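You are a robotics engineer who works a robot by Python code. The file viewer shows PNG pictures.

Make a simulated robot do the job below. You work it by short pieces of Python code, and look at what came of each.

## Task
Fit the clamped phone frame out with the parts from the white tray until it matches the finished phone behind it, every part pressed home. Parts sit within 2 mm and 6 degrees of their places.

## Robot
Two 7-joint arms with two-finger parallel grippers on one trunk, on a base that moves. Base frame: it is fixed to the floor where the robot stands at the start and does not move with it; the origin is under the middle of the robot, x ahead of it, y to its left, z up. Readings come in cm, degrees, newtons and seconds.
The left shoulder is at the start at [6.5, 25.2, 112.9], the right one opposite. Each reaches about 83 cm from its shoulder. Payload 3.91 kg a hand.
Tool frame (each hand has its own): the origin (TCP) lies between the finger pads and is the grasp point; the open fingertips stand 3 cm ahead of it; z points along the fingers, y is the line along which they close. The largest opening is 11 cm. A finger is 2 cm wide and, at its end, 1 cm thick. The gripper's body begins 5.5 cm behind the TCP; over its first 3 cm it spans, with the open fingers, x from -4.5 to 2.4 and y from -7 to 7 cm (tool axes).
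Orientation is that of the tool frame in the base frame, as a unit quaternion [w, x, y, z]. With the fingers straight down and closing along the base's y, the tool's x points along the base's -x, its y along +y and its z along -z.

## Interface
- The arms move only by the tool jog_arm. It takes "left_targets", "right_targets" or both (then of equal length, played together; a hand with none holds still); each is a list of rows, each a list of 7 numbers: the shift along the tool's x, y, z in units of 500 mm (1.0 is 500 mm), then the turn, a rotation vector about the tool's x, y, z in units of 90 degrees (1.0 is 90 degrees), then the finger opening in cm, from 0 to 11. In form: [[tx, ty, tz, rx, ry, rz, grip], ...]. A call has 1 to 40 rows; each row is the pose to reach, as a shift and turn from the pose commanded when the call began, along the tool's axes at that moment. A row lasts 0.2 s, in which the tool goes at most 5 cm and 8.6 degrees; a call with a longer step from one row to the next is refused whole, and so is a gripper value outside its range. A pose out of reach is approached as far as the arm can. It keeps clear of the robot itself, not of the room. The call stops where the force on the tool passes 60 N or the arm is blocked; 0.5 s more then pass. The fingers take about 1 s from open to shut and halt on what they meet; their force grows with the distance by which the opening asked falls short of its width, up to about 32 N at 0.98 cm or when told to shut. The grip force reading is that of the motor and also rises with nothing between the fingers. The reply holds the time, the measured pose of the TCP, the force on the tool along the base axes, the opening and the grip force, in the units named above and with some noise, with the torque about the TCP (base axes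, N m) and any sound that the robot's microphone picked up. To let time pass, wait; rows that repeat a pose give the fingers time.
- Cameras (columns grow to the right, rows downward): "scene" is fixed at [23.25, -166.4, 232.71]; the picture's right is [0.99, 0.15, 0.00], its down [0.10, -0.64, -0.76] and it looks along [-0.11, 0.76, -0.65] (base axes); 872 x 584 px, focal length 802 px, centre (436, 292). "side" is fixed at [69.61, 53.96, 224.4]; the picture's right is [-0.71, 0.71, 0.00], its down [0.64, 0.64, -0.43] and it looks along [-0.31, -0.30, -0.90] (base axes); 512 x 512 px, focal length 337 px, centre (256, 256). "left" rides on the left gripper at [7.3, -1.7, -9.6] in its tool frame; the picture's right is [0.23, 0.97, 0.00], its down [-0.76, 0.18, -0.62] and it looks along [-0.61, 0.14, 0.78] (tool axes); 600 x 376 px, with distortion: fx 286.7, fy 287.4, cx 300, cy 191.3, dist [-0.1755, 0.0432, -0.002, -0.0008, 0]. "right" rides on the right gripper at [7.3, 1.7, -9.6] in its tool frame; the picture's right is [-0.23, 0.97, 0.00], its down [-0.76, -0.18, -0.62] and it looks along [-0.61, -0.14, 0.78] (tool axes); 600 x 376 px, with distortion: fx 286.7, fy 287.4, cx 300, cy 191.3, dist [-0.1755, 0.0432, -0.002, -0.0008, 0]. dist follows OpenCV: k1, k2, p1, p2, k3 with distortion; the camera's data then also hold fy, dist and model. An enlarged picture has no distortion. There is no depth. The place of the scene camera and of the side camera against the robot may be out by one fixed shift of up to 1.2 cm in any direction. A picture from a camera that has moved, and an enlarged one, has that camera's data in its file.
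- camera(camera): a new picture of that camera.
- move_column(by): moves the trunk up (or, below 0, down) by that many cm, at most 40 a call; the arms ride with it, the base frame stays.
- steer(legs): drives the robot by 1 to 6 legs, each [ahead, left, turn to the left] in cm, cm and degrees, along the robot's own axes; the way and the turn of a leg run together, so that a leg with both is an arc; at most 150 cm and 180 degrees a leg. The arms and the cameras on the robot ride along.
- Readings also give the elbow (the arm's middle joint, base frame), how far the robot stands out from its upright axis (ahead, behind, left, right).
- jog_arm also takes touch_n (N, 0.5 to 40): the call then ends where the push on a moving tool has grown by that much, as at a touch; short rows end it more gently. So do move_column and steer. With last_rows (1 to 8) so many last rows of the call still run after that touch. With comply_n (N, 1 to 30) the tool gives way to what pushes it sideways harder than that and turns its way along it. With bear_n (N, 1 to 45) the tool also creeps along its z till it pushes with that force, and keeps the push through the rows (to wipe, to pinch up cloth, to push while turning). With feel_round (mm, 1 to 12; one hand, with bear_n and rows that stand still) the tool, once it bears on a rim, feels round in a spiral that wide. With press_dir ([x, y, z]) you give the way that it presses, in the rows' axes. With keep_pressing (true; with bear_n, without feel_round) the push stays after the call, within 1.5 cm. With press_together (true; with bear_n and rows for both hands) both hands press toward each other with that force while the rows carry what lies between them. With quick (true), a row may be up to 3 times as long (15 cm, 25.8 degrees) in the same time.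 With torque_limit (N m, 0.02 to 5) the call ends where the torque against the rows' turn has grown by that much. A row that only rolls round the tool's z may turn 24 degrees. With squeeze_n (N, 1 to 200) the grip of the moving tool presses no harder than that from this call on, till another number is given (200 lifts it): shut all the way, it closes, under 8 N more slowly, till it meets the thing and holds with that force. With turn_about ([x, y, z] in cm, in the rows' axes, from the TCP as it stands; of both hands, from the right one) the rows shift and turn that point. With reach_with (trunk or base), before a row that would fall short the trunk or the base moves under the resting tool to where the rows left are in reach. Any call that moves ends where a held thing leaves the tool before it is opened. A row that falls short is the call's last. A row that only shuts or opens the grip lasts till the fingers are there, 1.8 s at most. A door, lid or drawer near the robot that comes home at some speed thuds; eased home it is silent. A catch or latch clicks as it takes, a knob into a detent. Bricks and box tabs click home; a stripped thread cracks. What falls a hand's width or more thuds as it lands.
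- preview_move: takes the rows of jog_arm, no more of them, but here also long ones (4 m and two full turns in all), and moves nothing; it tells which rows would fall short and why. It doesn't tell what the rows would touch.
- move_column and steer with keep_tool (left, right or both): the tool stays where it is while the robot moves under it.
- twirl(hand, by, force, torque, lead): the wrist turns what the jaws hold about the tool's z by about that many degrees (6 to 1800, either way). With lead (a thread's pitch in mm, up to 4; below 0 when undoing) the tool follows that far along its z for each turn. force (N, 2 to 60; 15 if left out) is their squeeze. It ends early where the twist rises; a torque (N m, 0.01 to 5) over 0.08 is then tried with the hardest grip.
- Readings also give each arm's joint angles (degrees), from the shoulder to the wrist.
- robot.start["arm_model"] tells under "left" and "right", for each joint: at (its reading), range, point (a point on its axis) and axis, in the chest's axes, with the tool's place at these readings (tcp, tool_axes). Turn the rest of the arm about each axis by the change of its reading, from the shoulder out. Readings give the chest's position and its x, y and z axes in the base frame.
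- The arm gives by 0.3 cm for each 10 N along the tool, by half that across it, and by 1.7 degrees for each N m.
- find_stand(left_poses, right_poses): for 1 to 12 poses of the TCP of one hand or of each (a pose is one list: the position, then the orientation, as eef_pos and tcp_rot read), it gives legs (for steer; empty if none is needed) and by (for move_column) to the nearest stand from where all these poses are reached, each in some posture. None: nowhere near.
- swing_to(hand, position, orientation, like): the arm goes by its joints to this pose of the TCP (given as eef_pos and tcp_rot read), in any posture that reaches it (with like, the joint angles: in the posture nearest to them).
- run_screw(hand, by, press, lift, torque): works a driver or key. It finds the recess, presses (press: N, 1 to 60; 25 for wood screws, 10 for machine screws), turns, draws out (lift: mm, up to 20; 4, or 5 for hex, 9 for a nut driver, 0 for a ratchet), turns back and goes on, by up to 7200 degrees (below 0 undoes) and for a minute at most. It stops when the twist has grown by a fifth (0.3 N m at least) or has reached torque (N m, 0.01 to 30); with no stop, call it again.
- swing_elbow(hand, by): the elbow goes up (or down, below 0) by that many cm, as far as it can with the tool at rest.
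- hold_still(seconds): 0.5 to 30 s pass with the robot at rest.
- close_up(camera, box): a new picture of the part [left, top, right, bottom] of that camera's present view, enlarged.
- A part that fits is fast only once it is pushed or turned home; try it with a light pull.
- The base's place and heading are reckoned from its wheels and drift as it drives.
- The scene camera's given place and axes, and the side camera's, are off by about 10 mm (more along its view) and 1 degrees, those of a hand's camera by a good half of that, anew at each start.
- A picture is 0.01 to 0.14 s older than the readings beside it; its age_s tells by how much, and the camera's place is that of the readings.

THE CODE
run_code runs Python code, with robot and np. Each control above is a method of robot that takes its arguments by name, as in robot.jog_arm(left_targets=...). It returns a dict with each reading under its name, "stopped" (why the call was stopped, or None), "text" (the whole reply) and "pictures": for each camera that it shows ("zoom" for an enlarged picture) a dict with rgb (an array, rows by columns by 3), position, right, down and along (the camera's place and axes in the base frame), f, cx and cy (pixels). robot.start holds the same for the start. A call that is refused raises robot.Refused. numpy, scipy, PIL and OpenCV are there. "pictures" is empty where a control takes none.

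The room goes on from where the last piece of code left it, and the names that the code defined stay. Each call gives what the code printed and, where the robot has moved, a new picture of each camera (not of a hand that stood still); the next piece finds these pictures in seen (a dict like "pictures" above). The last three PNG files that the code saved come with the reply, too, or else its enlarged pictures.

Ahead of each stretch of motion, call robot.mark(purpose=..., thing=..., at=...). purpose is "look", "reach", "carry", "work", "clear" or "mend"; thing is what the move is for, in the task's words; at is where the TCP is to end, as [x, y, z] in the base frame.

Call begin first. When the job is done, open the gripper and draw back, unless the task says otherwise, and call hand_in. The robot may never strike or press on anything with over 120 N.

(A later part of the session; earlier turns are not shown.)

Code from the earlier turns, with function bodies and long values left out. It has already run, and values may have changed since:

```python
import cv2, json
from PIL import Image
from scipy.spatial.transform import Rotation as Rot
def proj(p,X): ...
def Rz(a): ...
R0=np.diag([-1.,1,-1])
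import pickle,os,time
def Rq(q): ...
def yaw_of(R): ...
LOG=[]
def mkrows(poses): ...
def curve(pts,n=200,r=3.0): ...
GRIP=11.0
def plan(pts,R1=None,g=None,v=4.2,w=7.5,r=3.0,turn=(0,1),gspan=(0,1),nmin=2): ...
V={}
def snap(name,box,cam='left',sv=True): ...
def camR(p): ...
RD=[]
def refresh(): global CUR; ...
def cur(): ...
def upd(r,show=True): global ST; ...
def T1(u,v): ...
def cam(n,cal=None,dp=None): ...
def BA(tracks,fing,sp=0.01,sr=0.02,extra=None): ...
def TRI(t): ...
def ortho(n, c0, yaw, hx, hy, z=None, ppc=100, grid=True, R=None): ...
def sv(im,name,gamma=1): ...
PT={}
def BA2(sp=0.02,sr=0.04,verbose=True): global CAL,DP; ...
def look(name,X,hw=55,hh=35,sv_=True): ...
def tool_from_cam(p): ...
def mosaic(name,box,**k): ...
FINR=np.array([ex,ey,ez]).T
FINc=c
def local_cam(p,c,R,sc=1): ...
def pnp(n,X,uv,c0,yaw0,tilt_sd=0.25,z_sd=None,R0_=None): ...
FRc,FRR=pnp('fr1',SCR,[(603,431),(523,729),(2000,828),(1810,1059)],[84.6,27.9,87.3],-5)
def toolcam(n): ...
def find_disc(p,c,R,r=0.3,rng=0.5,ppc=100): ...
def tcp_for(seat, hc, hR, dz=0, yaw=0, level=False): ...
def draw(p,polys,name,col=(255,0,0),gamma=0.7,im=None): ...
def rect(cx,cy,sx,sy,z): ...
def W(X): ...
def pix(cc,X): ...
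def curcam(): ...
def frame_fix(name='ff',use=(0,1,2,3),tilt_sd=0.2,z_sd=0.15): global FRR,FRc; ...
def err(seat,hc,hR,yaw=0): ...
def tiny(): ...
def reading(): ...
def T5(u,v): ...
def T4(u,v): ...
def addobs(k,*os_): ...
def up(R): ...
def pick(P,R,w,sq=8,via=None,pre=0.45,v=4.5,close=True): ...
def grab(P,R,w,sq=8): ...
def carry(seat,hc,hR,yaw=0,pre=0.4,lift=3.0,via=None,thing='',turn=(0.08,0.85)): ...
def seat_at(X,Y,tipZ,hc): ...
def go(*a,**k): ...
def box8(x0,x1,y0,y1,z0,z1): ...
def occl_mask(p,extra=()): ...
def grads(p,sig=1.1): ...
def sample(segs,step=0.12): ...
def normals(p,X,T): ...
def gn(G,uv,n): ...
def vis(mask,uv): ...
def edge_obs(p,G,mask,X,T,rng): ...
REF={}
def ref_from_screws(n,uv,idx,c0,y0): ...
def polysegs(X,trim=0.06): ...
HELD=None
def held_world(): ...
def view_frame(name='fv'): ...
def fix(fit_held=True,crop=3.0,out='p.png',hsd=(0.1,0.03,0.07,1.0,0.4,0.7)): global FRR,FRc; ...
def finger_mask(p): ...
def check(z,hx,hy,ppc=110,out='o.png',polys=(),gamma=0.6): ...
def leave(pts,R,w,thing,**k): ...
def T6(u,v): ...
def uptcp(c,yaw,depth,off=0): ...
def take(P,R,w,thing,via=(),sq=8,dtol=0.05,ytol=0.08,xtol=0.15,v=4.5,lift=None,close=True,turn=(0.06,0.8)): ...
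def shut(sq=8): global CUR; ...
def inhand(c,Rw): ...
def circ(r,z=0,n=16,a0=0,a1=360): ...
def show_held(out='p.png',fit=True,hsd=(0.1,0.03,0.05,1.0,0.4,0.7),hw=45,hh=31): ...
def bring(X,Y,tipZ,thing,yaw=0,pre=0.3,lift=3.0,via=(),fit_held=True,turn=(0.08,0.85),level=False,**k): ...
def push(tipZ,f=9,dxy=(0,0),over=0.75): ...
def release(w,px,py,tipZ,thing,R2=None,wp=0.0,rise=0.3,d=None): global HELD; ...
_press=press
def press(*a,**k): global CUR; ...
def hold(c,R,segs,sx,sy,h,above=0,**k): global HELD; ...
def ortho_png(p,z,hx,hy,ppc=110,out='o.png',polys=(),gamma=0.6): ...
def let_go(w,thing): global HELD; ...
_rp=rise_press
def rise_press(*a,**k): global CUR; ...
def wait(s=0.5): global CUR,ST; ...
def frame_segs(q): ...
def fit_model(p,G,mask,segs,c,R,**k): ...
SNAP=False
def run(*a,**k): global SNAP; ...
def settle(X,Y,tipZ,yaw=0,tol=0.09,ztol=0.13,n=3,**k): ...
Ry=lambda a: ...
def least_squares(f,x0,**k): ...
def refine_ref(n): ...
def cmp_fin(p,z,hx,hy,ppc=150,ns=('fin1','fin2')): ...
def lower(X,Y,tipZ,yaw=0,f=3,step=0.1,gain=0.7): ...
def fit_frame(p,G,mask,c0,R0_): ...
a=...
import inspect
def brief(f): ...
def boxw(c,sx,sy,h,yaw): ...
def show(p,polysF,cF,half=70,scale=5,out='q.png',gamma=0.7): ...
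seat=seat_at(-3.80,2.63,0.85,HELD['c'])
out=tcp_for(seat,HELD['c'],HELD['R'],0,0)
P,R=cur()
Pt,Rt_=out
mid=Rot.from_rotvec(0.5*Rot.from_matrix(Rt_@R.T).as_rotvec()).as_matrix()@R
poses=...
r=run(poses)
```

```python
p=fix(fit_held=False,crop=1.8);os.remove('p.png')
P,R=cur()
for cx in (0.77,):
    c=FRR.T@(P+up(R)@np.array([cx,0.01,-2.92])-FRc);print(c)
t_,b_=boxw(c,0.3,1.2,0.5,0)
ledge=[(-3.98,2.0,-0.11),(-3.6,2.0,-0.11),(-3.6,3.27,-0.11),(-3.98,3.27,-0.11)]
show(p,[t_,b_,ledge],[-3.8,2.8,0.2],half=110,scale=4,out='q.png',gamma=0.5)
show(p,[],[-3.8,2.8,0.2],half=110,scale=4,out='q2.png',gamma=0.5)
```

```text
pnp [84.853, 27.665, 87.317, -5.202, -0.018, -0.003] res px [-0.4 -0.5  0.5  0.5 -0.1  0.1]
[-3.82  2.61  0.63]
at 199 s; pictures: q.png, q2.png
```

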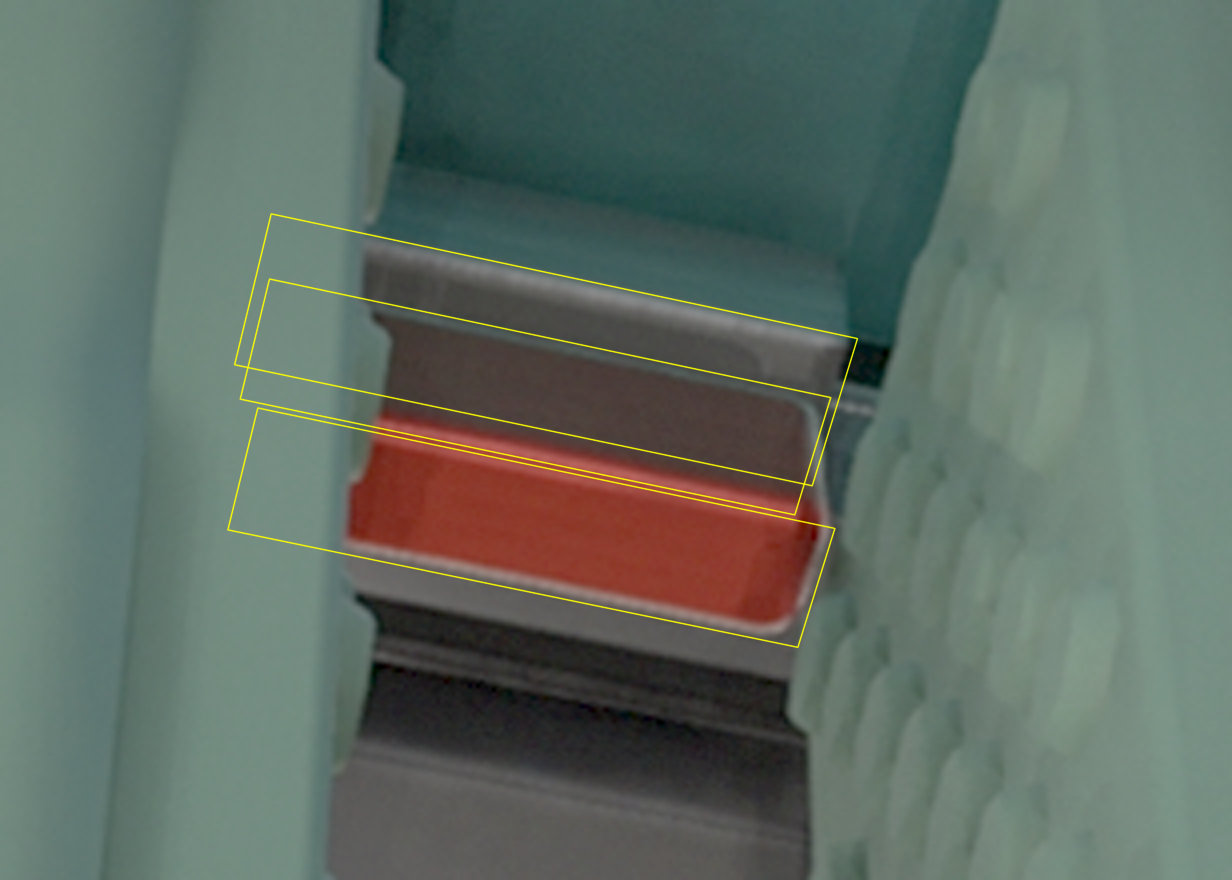

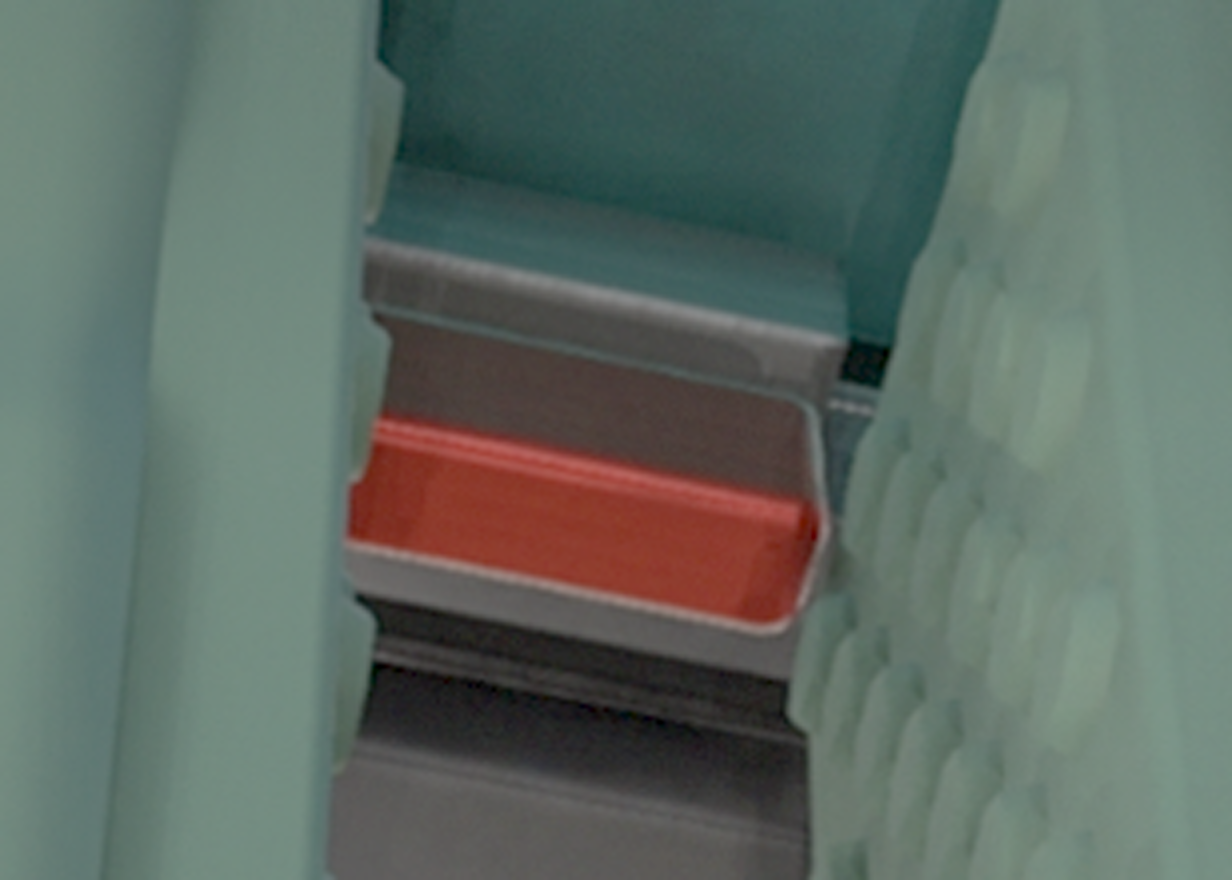

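```python
HELD['c']=np.array([0.745,0.01,-2.92]);HELD['c0']=HELD['c'].copy()
P,R=cur()
e=err(seat_at(-3.79,2.63,0.38,HELD['c']),HELD['c'],HELD['R'],0)
print(e)
cF=FRR.T@(P+up(R)@HELD['c']-FRc)
d=FRR@np.array([-3.785-cF[0],2.63-cF[1],-0.2])
r=run([(P+d*np.array([1,1,0.5]),R,GRIP),(P+d,R,GRIP)],touch_n=3)
p=fix(fit_held=False,crop=1.8);os.remove('p.png')
P,R=cur()
c=FRR.T@(P+up(R)@HELD['c']-FRc);print(c)
t_,b_=boxw(c,0.3,1.2,0.5,0)
show(p,[t_,b_,ledge],[-3.8,2.8,0.2],half=110,scale=4,out='q.png',gamma=0.5)
```

```text
part-seat (frame axes) [-0.05 -0.02  0.17] yaw 0.14 tip Z 0.55
[-0.05 -0.02  0.17]
t 199.3 at [80.67 30.84 90.74] err [0.09 0.14 0.08] rot [-0.05 -0.03 -0.01] F [-0.4, 0.5, 2.9] w 1.16 gf 9.8 ['stops so far: 1']
pnp [84.917, 27.727, 87.294, -5.276, -0.008, -0.012] res px [-0.3 -0.1  0.2  0.1  0.1  0.1]
[-3.77  2.7   0.53]
at 199 s; pictures: scene, side, q.png
```

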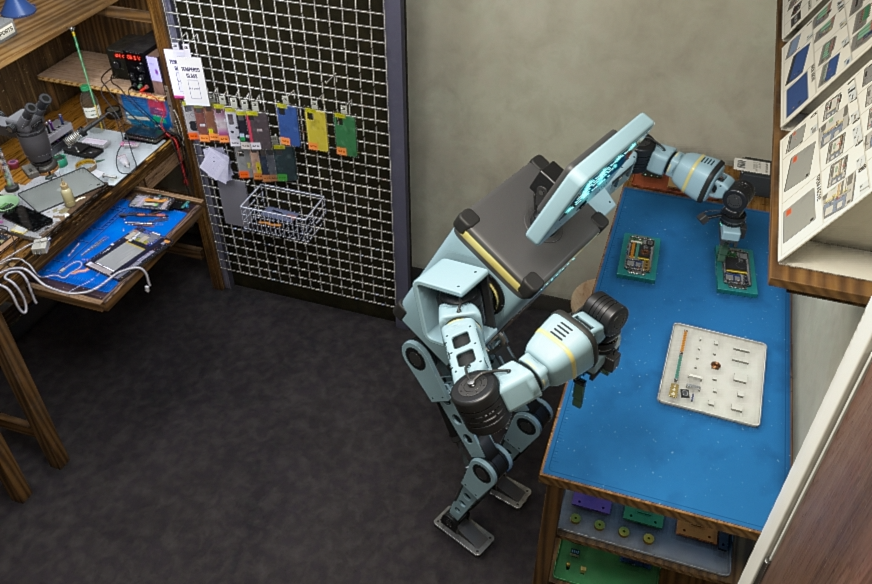

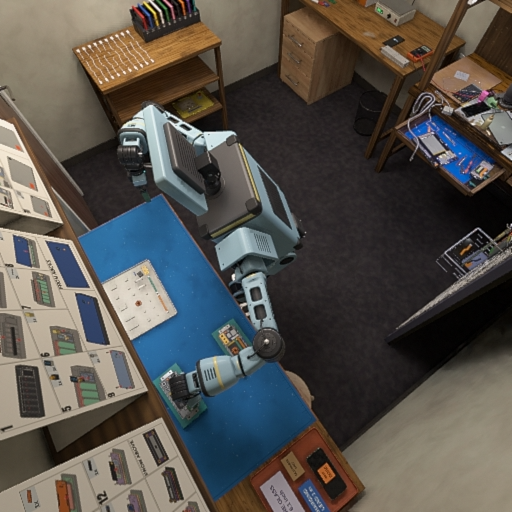

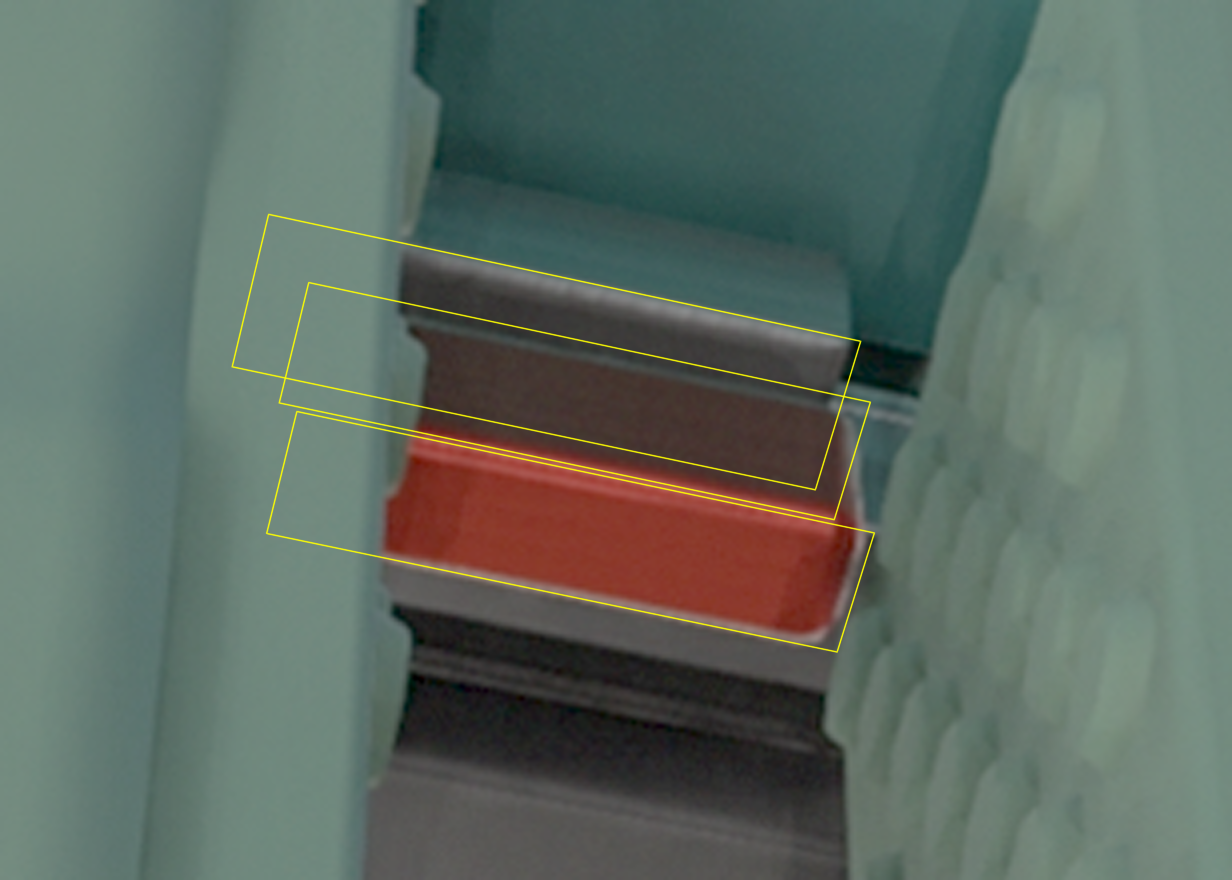

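```python
let_go(1.55,'red button')
p=fix(fit_held=False,crop=1.8);os.remove('p.png')
t_,b_=boxw([-3.775,2.63,0.39],0.3,1.2,0.5,0)
show(p,[t_,b_,ledge],[-3.8,2.8,0.2],half=130,scale=3,out='q.png',gamma=0.5)
```

```text
t 199.9 at [80.75 30.87 90.73] err [ 0.08  0.03 -0.01] rot [ 0.03 -0.13 -0.32] F [1.6, -2.3, 2.8] w 1.5 gf 0.0 ['stops so far: 1']
pnp [84.97, 27.785, 87.288, -4.971, 0.061, 0.035] res px [ 0.5  0.1 -0.8  0.   0.2 -0.1]
at 200 s; pictures: scene, left, side, q.png
```

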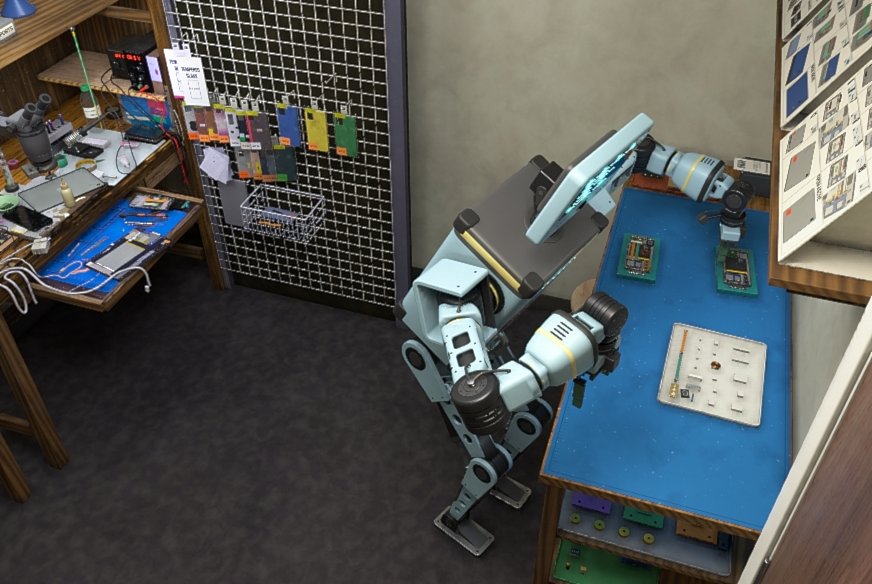

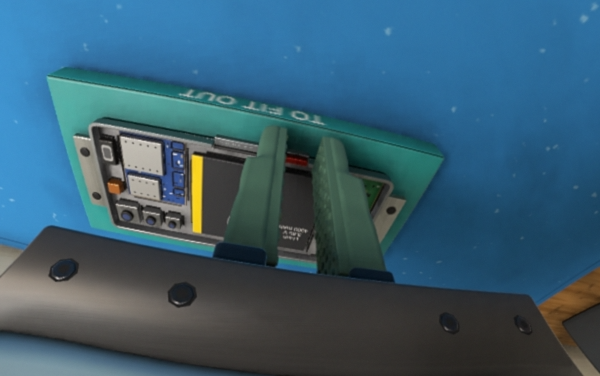

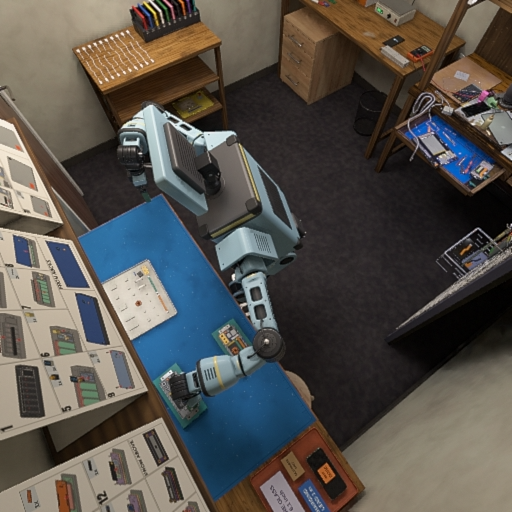

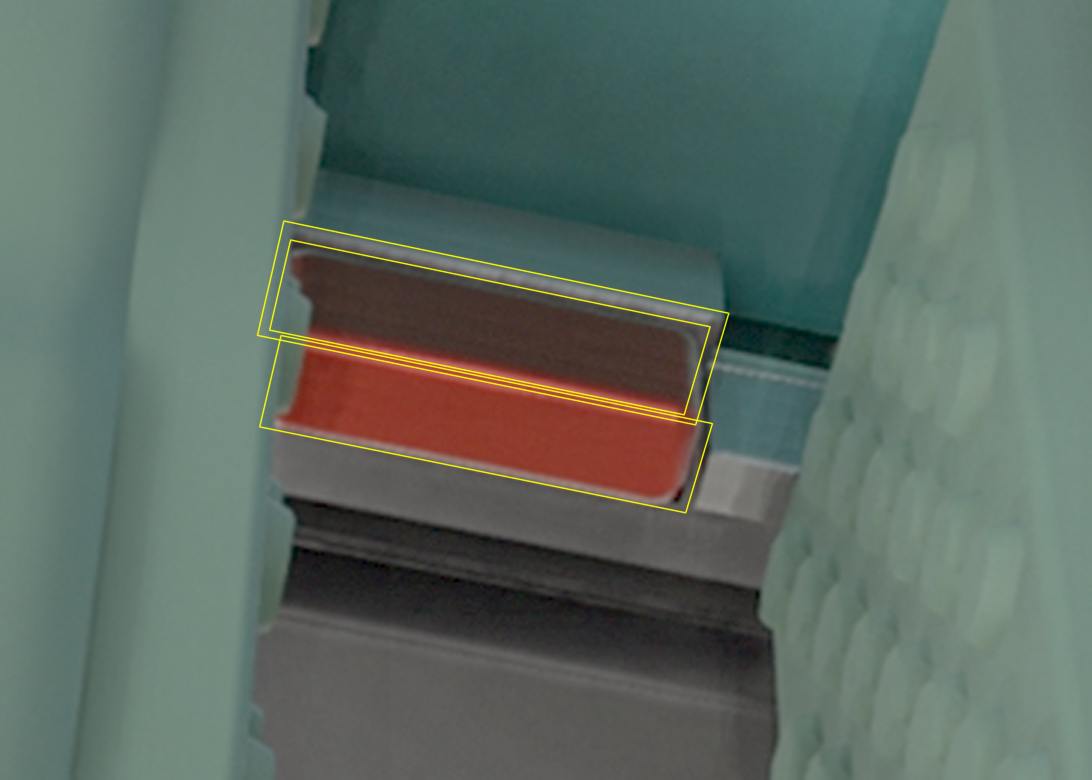

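```python
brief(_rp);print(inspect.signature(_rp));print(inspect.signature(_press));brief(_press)
ok=rise_press(-3.95,2.63,0.40,'red button',f=10)
print('snap',ok)
p=fix(fit_held=False,crop=1.8)
P,R=cur();print('tip',FRR.T@(P+R@np.array([0,0,3.0])-FRc))
```

```text
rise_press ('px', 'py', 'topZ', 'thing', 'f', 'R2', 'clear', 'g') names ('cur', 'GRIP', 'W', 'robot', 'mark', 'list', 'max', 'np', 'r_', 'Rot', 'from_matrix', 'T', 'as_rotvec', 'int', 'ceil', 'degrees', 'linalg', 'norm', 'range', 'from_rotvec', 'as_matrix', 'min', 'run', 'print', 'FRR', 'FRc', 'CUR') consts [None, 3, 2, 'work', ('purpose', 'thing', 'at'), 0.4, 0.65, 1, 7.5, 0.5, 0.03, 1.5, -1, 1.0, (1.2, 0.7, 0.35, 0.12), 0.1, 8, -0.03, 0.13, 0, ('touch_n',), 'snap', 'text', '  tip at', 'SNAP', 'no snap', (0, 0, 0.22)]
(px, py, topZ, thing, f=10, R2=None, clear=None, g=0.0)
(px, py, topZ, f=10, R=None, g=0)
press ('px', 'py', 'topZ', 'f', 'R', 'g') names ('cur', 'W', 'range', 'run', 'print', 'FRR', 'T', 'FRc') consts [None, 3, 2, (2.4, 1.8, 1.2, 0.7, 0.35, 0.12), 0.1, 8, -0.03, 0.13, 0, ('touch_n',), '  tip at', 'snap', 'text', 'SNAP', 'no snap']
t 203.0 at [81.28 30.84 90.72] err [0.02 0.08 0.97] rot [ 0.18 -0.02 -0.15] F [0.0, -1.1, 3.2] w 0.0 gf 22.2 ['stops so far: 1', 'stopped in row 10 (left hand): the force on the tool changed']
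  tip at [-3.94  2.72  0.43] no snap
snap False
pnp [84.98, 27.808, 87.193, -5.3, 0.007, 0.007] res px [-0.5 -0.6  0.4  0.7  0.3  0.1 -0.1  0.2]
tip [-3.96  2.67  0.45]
at 203 s; pictures: scene, left, side, p.png
```

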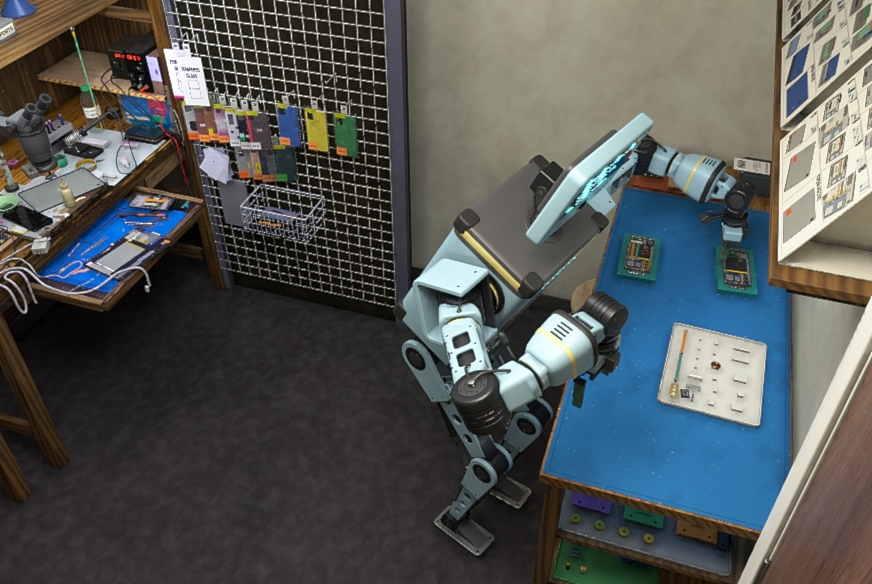

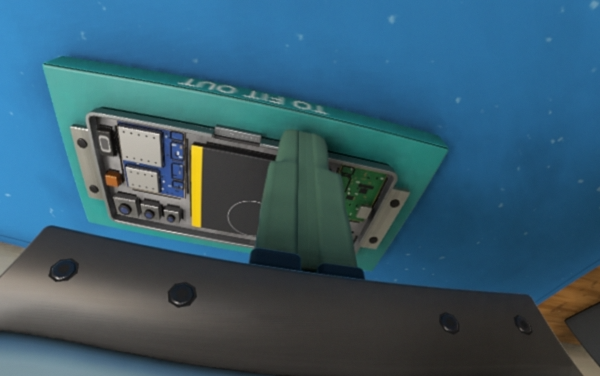

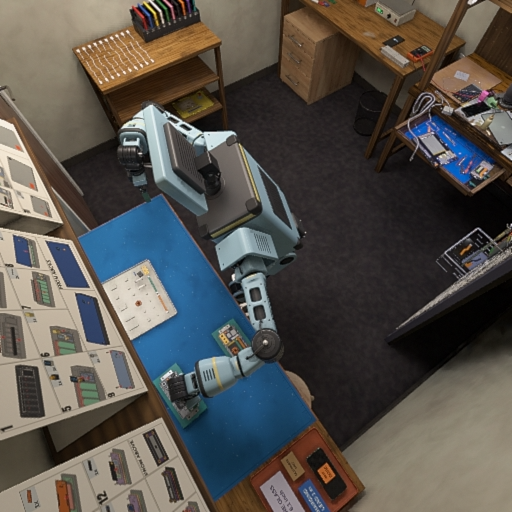

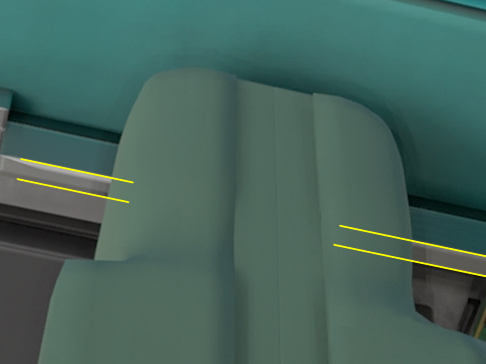

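```python
print(type(V),list(V.keys()) if isinstance(V,dict) else len(V))
print([k for k in PT.keys()])
print(type(LOG),len(LOG),type(RD),len(RD))
print(os.listdir('.'))
print(type(RD[-1]), RD[-1] if not isinstance(RD[-1],dict) else RD[-1].keys())
```

```text
<class 'dict'> ['fin1', 'fin2', 'fgR11', 'fgL11', 'tr1', 'tr2', 'mb_g', 'tr3', 'mb_h', 'fr1', 'mbf_s0', 'mbf_s1', 'mbf_s2', 'mbf_s3', 'mb_p', 'ff_s0', 'ff_s1', 'ff_s2', 'ff_s3', 'fr2', 'tr4', 'tr5', 'sb_h', 'p', 'fv', 'tr6', 'tr7', 'h']
['Fscr1', 'Fscr2', 'Fscr3', 'Fscr4', 'FshL_d1', 'FshL_d5', 'FshL_d6', 'FshL_d10', 'FshS_d1', 'FshS_d4', 'FshS_d5', 'FshS_d8', 'FbrM_d1', 'FbrM_d2', 'FbrS_d1', 'FbrS_d2', 'Fmb1', 'Fmb3', 'Fmb4', 'Fbat_y1', 'Fbat_y2', 'Fbat_y3', 'Fbat_y4', 'Fcoil', 'Tbat_y1', 'Tbat_y2', 'Tbat_y3', 'Tbat_y4', 'Tbatfar', 'Tmc1', 'Tmc2', 'Tmc3', 'Tmc4', 'Tmb1', 'Tmb4', 'Tch1', 'Tch2', 'Tch3', 'Tch4', 'Tch5', 'Tch6', 'Tch7', 'Tmb3', 'Tmb2', 'Fch1', 'Fch6', 'Fch7', 'Tor0', 'Tor1', 'Tor2', 'Tor3', 'TshL_d1', 'TshL_d5', 'TshL_d6', 'TshL_d10', 'Tbc1', 'Tbc2', 'Tbc4', 'Tbcl', 'Tss1', 'Tss2', 'Tss3', 'Tss4', 'TB1', 'TB2', 'TB3', 'TB4', 'Tb1', 'Tb2', 'Tb3', 'Tcoil', 'TbrW2', 'Tmcl', 'Tpost1', 'Tpost2', 'Tear1', 'TBf', 'TbrW1', 'TbrG1', 'TbrG2', 'Tsp1', 'Tsp3', 'Tsp4', 'Tsp2', 'Tbl1', 'Tbl2', 'Tbl3', 'Tbl4', 'Tof1', 'Tof2', 'Tof3', 'Tof4']
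<class 'list'> 3 <class 'list'> 121
['now.json', '.link', 'f3.png', 'pb.png', 'fr1.png', 'fin2.png', '.new', 'x3.png', 'a.png', 'tr4.png', '.mark', 'c.png', 'f2.png', 'sc.png', 'p.png', 'x1.png', 't3.png', '.shown', 'sa.png', 'n.png', 'o1.png', 'x2.png', 'pc.png', 'fgL11.png', 'tr2.png', 't2.png', 'printed.txt', 'fin1.png', 'tr3.png', 'tr1.png', 'pa.png', 'mb_p.png', 'tr5.png', 'o2.png', 'pics', 'f1.png', 'q.png', 'sb_h.png', 'q2.png', 'o.png', 't1.png', 'mb_g.png', 'fgR11.png', 'mb_h.png', 'sb.png', 'b.png']
<class 'tuple'> (array([80.71, 30.85, 90.74]), array([81.26, 30.77, 89.75]), array([[-1.  ,  0.09, -0.  ],
       [ 0.09,  1.  , -0.01],
       [-0.  , -0.01, -1.  ]]), array([81.28, 30.84, 90.72]), array([[-1.  ,  0.09,  0.  ],
       [ 0.09,  1.  , -0.  ],
       [-0.  , -0.  , -1.  ]]), [74.4, 95.1, -55.3, 91.6, 93.5, -81.3, 22.1])
at 203 s; pictures: none, as the robot has not moved
```

```python
def cropw(p,X,half_cm=1.6,size=420,gamma=0.6):
    uv=np.array(proj(p,np.array(X,float))).ravel()[:2]
    dist=np.linalg.norm(np.array(X)-np.array(p['position']))
    h=p['f']*half_cm/dist
    s=size/(2*h)
    M=np.array([[s,0,size/2-s*uv[0]],[0,s,size/2-s*uv[1]]])
    im=cv2.warpAffine(p['rgb'],M,(size,size),flags=cv2.INTER_CUBIC)
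    return (255*(im/255.)**gamma).astype(np.uint8)
bl=np.mean([PT['Tbl%d'%i] for i in (1,2,3,4)],0);print(bl)
print([ (k,np.round(PT[k],2)) for k in ('Tb1','Tb2','Tb3')])
print(FINc,FINR)
ims=[]
for n in ('fin1','fin2'):
    for Y in (2.63,-0.39):
        ims.append(cropw(V[n],FINc+FINR@np.array([-3.775,Y,0.3])))
Image.fromarray(np.vstack([np.hstack(ims[:2]),np.hstack(ims[2:])])).save('a.png')
ims=[]
for n in ('tr1','tr2','tr3','tr4','tr5','tr6','tr7'):
    im=cropw(V[n],bl+[2,0,0],half_cm=4.0,size=500);cv2.putText(im,n,(5,20),0,0.7,(255,0,0),2);ims.append(im)
ims.append(ims[0]*0)
Image.fromarray(np.vstack([np.hstack(ims[:4]),np.hstack(ims[4:])])).save('b.png')
```

```text
[ 67.21 -24.86  86.66]
[('Tb1', array([ 78.37, -22.36,  86.15])), ('Tb2', array([ 78.73, -20.62,  86.15])), ('Tb3', array([ 80.1 , -20.91,  86.15]))]
[57.38 30.42 87.24] [[ 0.99  0.15  0.  ]
 [-0.15  0.99 -0.  ]
 [-0.    0.    1.  ]]
at 203 s; pictures: a.png, b.png
```

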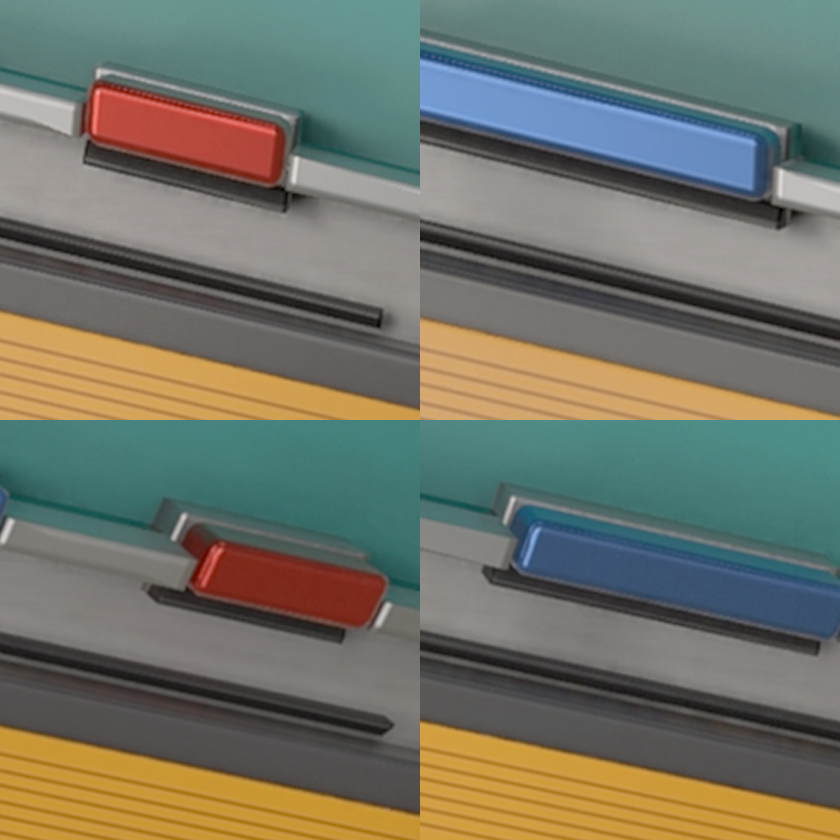

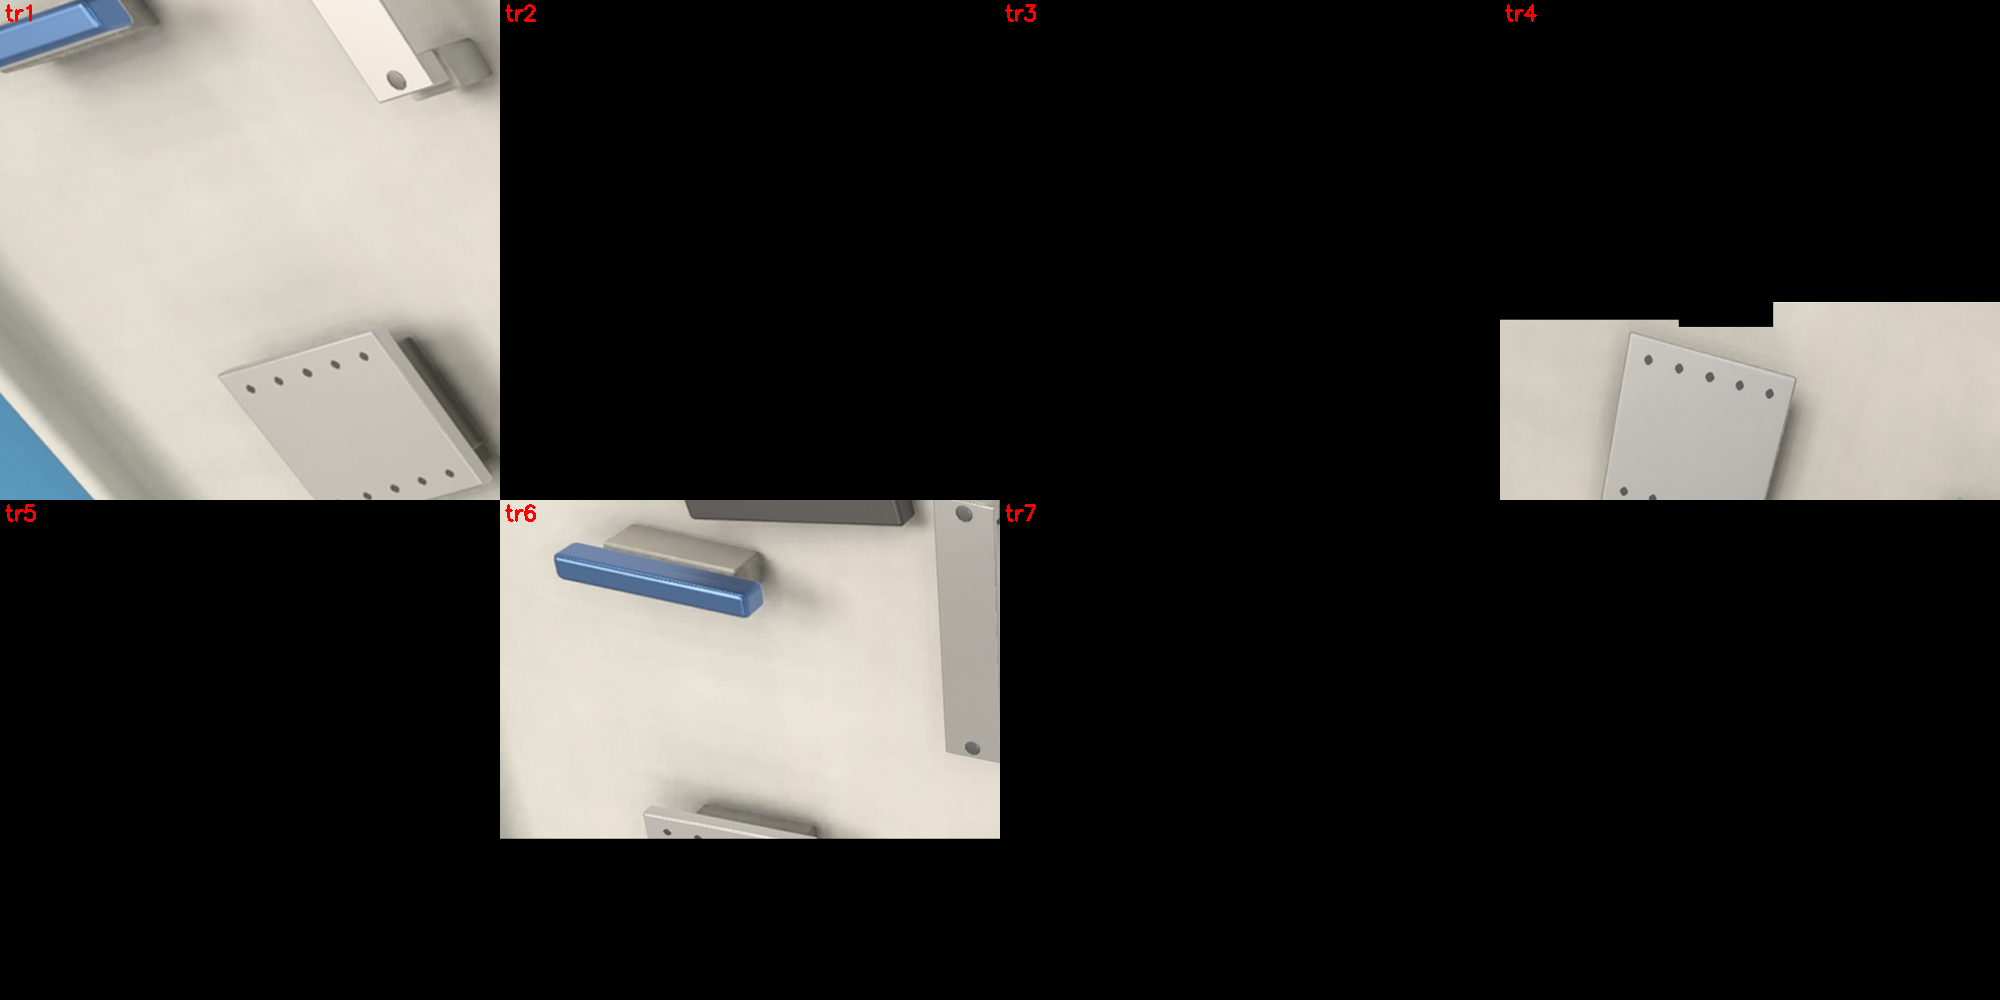

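```python
def Rx(a): return Rot.from_euler('x',a,degrees=True).as_matrix()
def tipF():
    P,R=cur();return FRR.T@(P+R@np.array([0,0,3.0])-FRc)
def RF(yaw=0,roll=0,pitch=0):
    return FRR@Rx(roll)@Rot.from_euler('y',pitch,degrees=True).as_matrix()@Rz(yaw)@R0
def PF(tip,R): return W(np.array(tip,float))-3.0*R[:,2]
def slerp(Ra,Rb,f): return Rot.from_rotvec(f*Rot.from_matrix(Rb@Ra.T).as_rotvec()).as_matrix()@Ra
P,R=cur();t0_=tipF()
print(np.degrees(np.linalg.norm(Rot.from_matrix(RF()@R.T).as_rotvec())))
R2=RF(roll=10);tg=np.array([-3.9,3.42,0.59])
robot.mark(purpose='work',thing='red button',at=list(PF(tg,R2)))
poses=[(PF(t0_+[0,0,0.3],R),R,0.0)]
Rm=slerp(R,R2,0.5);poses.append((PF([(t0_[0]+tg[0])/2,(t0_[1]+tg[1])/2,1.05],Rm),Rm,0.0))
for dz in (0.5,0.25,0.1,-0.03,-0.16,-0.29,-0.42,-0.55,-0.68,-0.81): poses.append((PF(tg+[0,0,dz],R2),R2,0.0))
r=run(poses,touch_n=10)
print(SNAP,tipF())
p=fix(fit_held=False,crop=1.8);print(tipF())
```

```text
0.21694717119209364
t 205.9 at [81.35 30.93 90.9 ] err [-0.01 -0.13  0.97] rot [-0.21 -0.12  0.05] F [-0.3, 0.7, 2.2] w 0.0 gf 22.4 ['stops so far: 1', 'stopped in row 12 (left hand): the force on the tool changed']
False [-3.89  3.28  0.75]
frame(2 screws, d [ 0.15 -0.09]) shift [ 0.02  0.06 -0.01  0.08  0.12 -0.32] sd [0.003, 0.008, 0.005, 0.062] n 256/800 med 0.9px
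[-3.98  3.35  0.64]
at 206 s; pictures: scene, left, side, p.png
```

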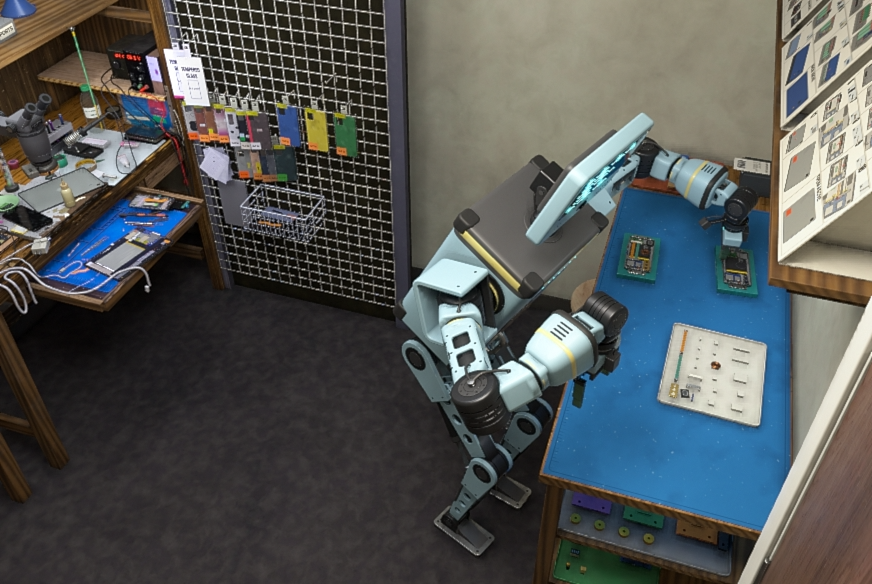

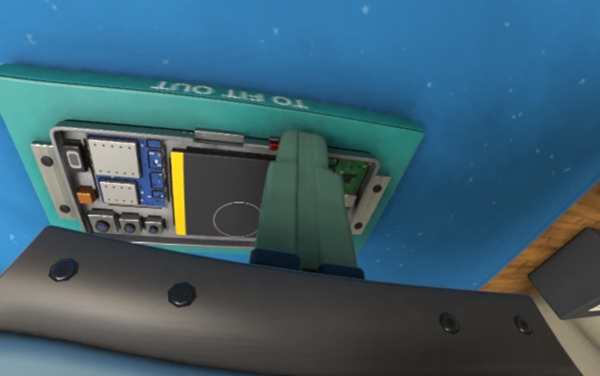

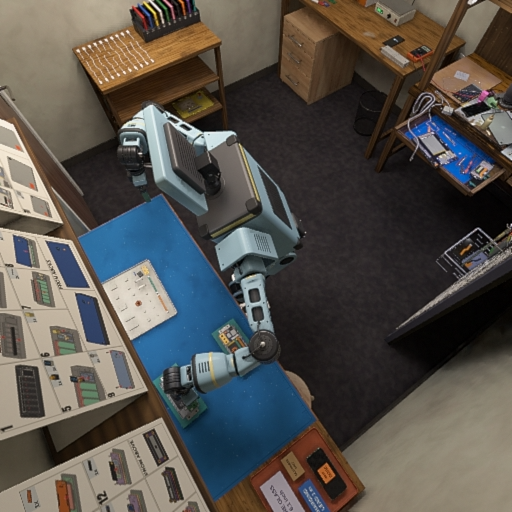

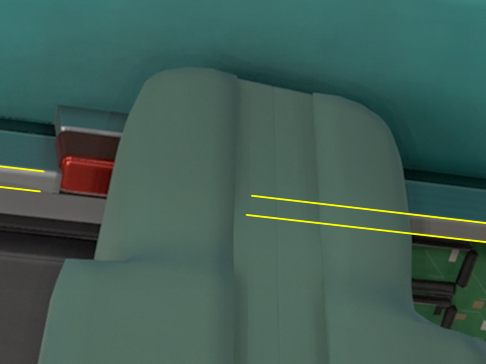

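```python
r1=robot.close_up(camera='side',box=[0,225,150,440])
Image.fromarray(r1['pictures']['zoom']['rgb']).save('a.png')
r2=robot.close_up(camera='side',box=[0,400,230,512])
Image.fromarray(r2['pictures']['zoom']['rgb']).save('b.png')
r3=robot.close_up(camera='scene',box=[740,0,872,270])
Image.fromarray(r3['pictures']['zoom']['rgb']).save('c.png')
```

```text
at 206 s; pictures: a.png, b.png, c.png
```

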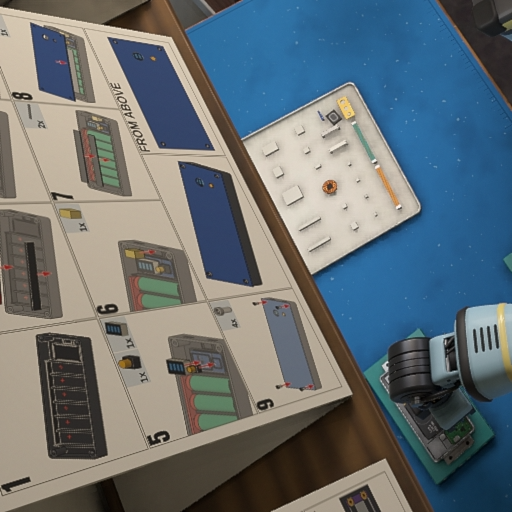

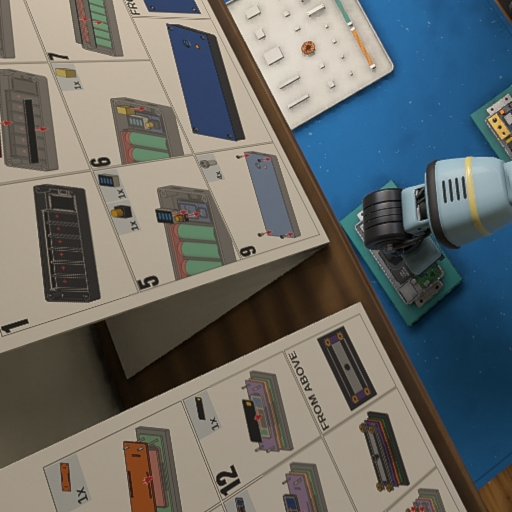

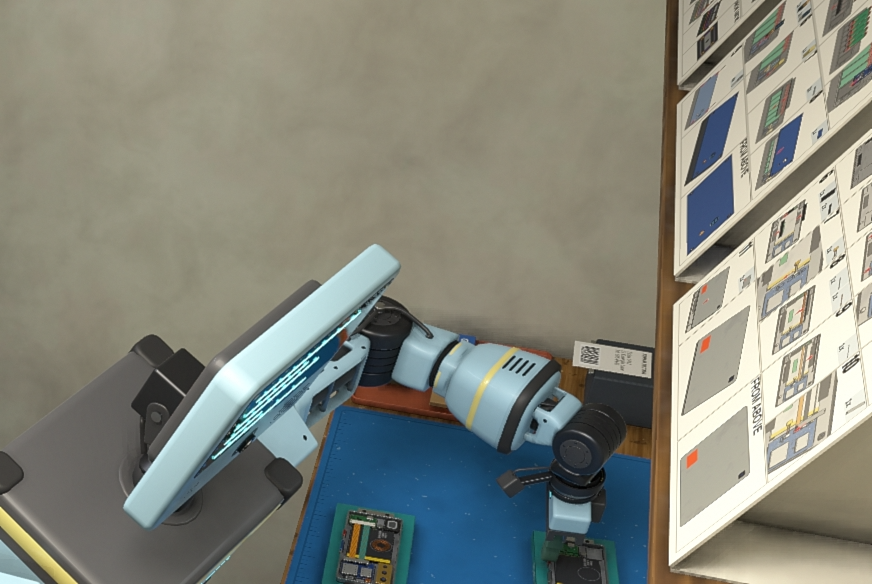

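```python
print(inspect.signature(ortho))
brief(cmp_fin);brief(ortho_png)
a=ortho(V['fin1'],FINc,5,9.5,z=0.26,R=FINR,ppc=70) if True else None
print(type(a),getattr(a,'shape',None))
```

```text
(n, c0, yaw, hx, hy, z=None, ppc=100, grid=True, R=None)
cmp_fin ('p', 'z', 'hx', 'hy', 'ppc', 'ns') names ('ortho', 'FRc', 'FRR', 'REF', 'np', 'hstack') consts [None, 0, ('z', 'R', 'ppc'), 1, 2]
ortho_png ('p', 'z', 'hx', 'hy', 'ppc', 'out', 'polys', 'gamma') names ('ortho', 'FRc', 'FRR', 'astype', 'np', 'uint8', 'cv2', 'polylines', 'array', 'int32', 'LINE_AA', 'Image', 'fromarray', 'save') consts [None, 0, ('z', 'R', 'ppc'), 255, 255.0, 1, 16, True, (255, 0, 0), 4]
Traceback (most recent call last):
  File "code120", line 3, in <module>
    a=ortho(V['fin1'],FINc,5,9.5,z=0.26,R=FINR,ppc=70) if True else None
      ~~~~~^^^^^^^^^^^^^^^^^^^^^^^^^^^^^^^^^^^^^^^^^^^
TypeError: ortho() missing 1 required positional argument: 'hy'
at 206 s; pictures: none, as the robot has not moved
```

```python
im=cmp_fin(p,0.26,4.6,9.2,ppc=75)
print(type(im),getattr(im,'shape',None))
if im is not None: Image.fromarray((255*(np.asarray(im)/255.)**0.65).astype(np.uint8)).save('o.png')
```

```text
Traceback (most recent call last):
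  File "code121", line 1, in <module>
    im=cmp_fin(p,0.26,4.6,9.2,ppc=75)
  File "code88", line 7, in cmp_fin
    ims=[ortho(p,FRc,0,hx,hy,z=z,R=FRR,ppc=ppc)]+[ortho(REF[n][0],REF[n][1],0,hx,hy,z=z,R=REF[n][2],ppc=ppc) for n in ns]
         ~~~~~^^^^^^^^^^^^^^^^^^^^^^^^^^^^^^^^^
  File "code22", line 14, in ortho
    xs=np.arange(hx[0],hx[1],1/ppc);ys=np.arange(hy[0],hy[1],1/ppc);X,Y=np.meshgrid(xs,ys,indexing='ij')
                 ~~^^^
TypeError: 'float' object is not subscriptable
at 206 s; pictures: none, as the robot has not moved
```

```python
im=cmp_fin(p,0.26,(-4.6,4.6),(-9.0,9.0),ppc=60)
print(type(im),getattr(im,'shape',None))
if im is not None: Image.fromarray((255*(np.asarray(im)/255.)**0.65).astype(np.uint8)).save('o.png')
a=ortho(REF['fin1'][0],REF['fin1'][1],0,(-4.6,4.6),(-9,9),z=0.3,R=REF['fin1'][2],ppc=100)
print(a.shape)
a=(255*(a/255.)**0.65).astype(np.uint8)
Image.fromarray(a).save('a.png')
```

```text
<class 'numpy.ndarray'> (552, 3240, 3)
(920, 1800, 3)
at 206 s; pictures: a.png
```

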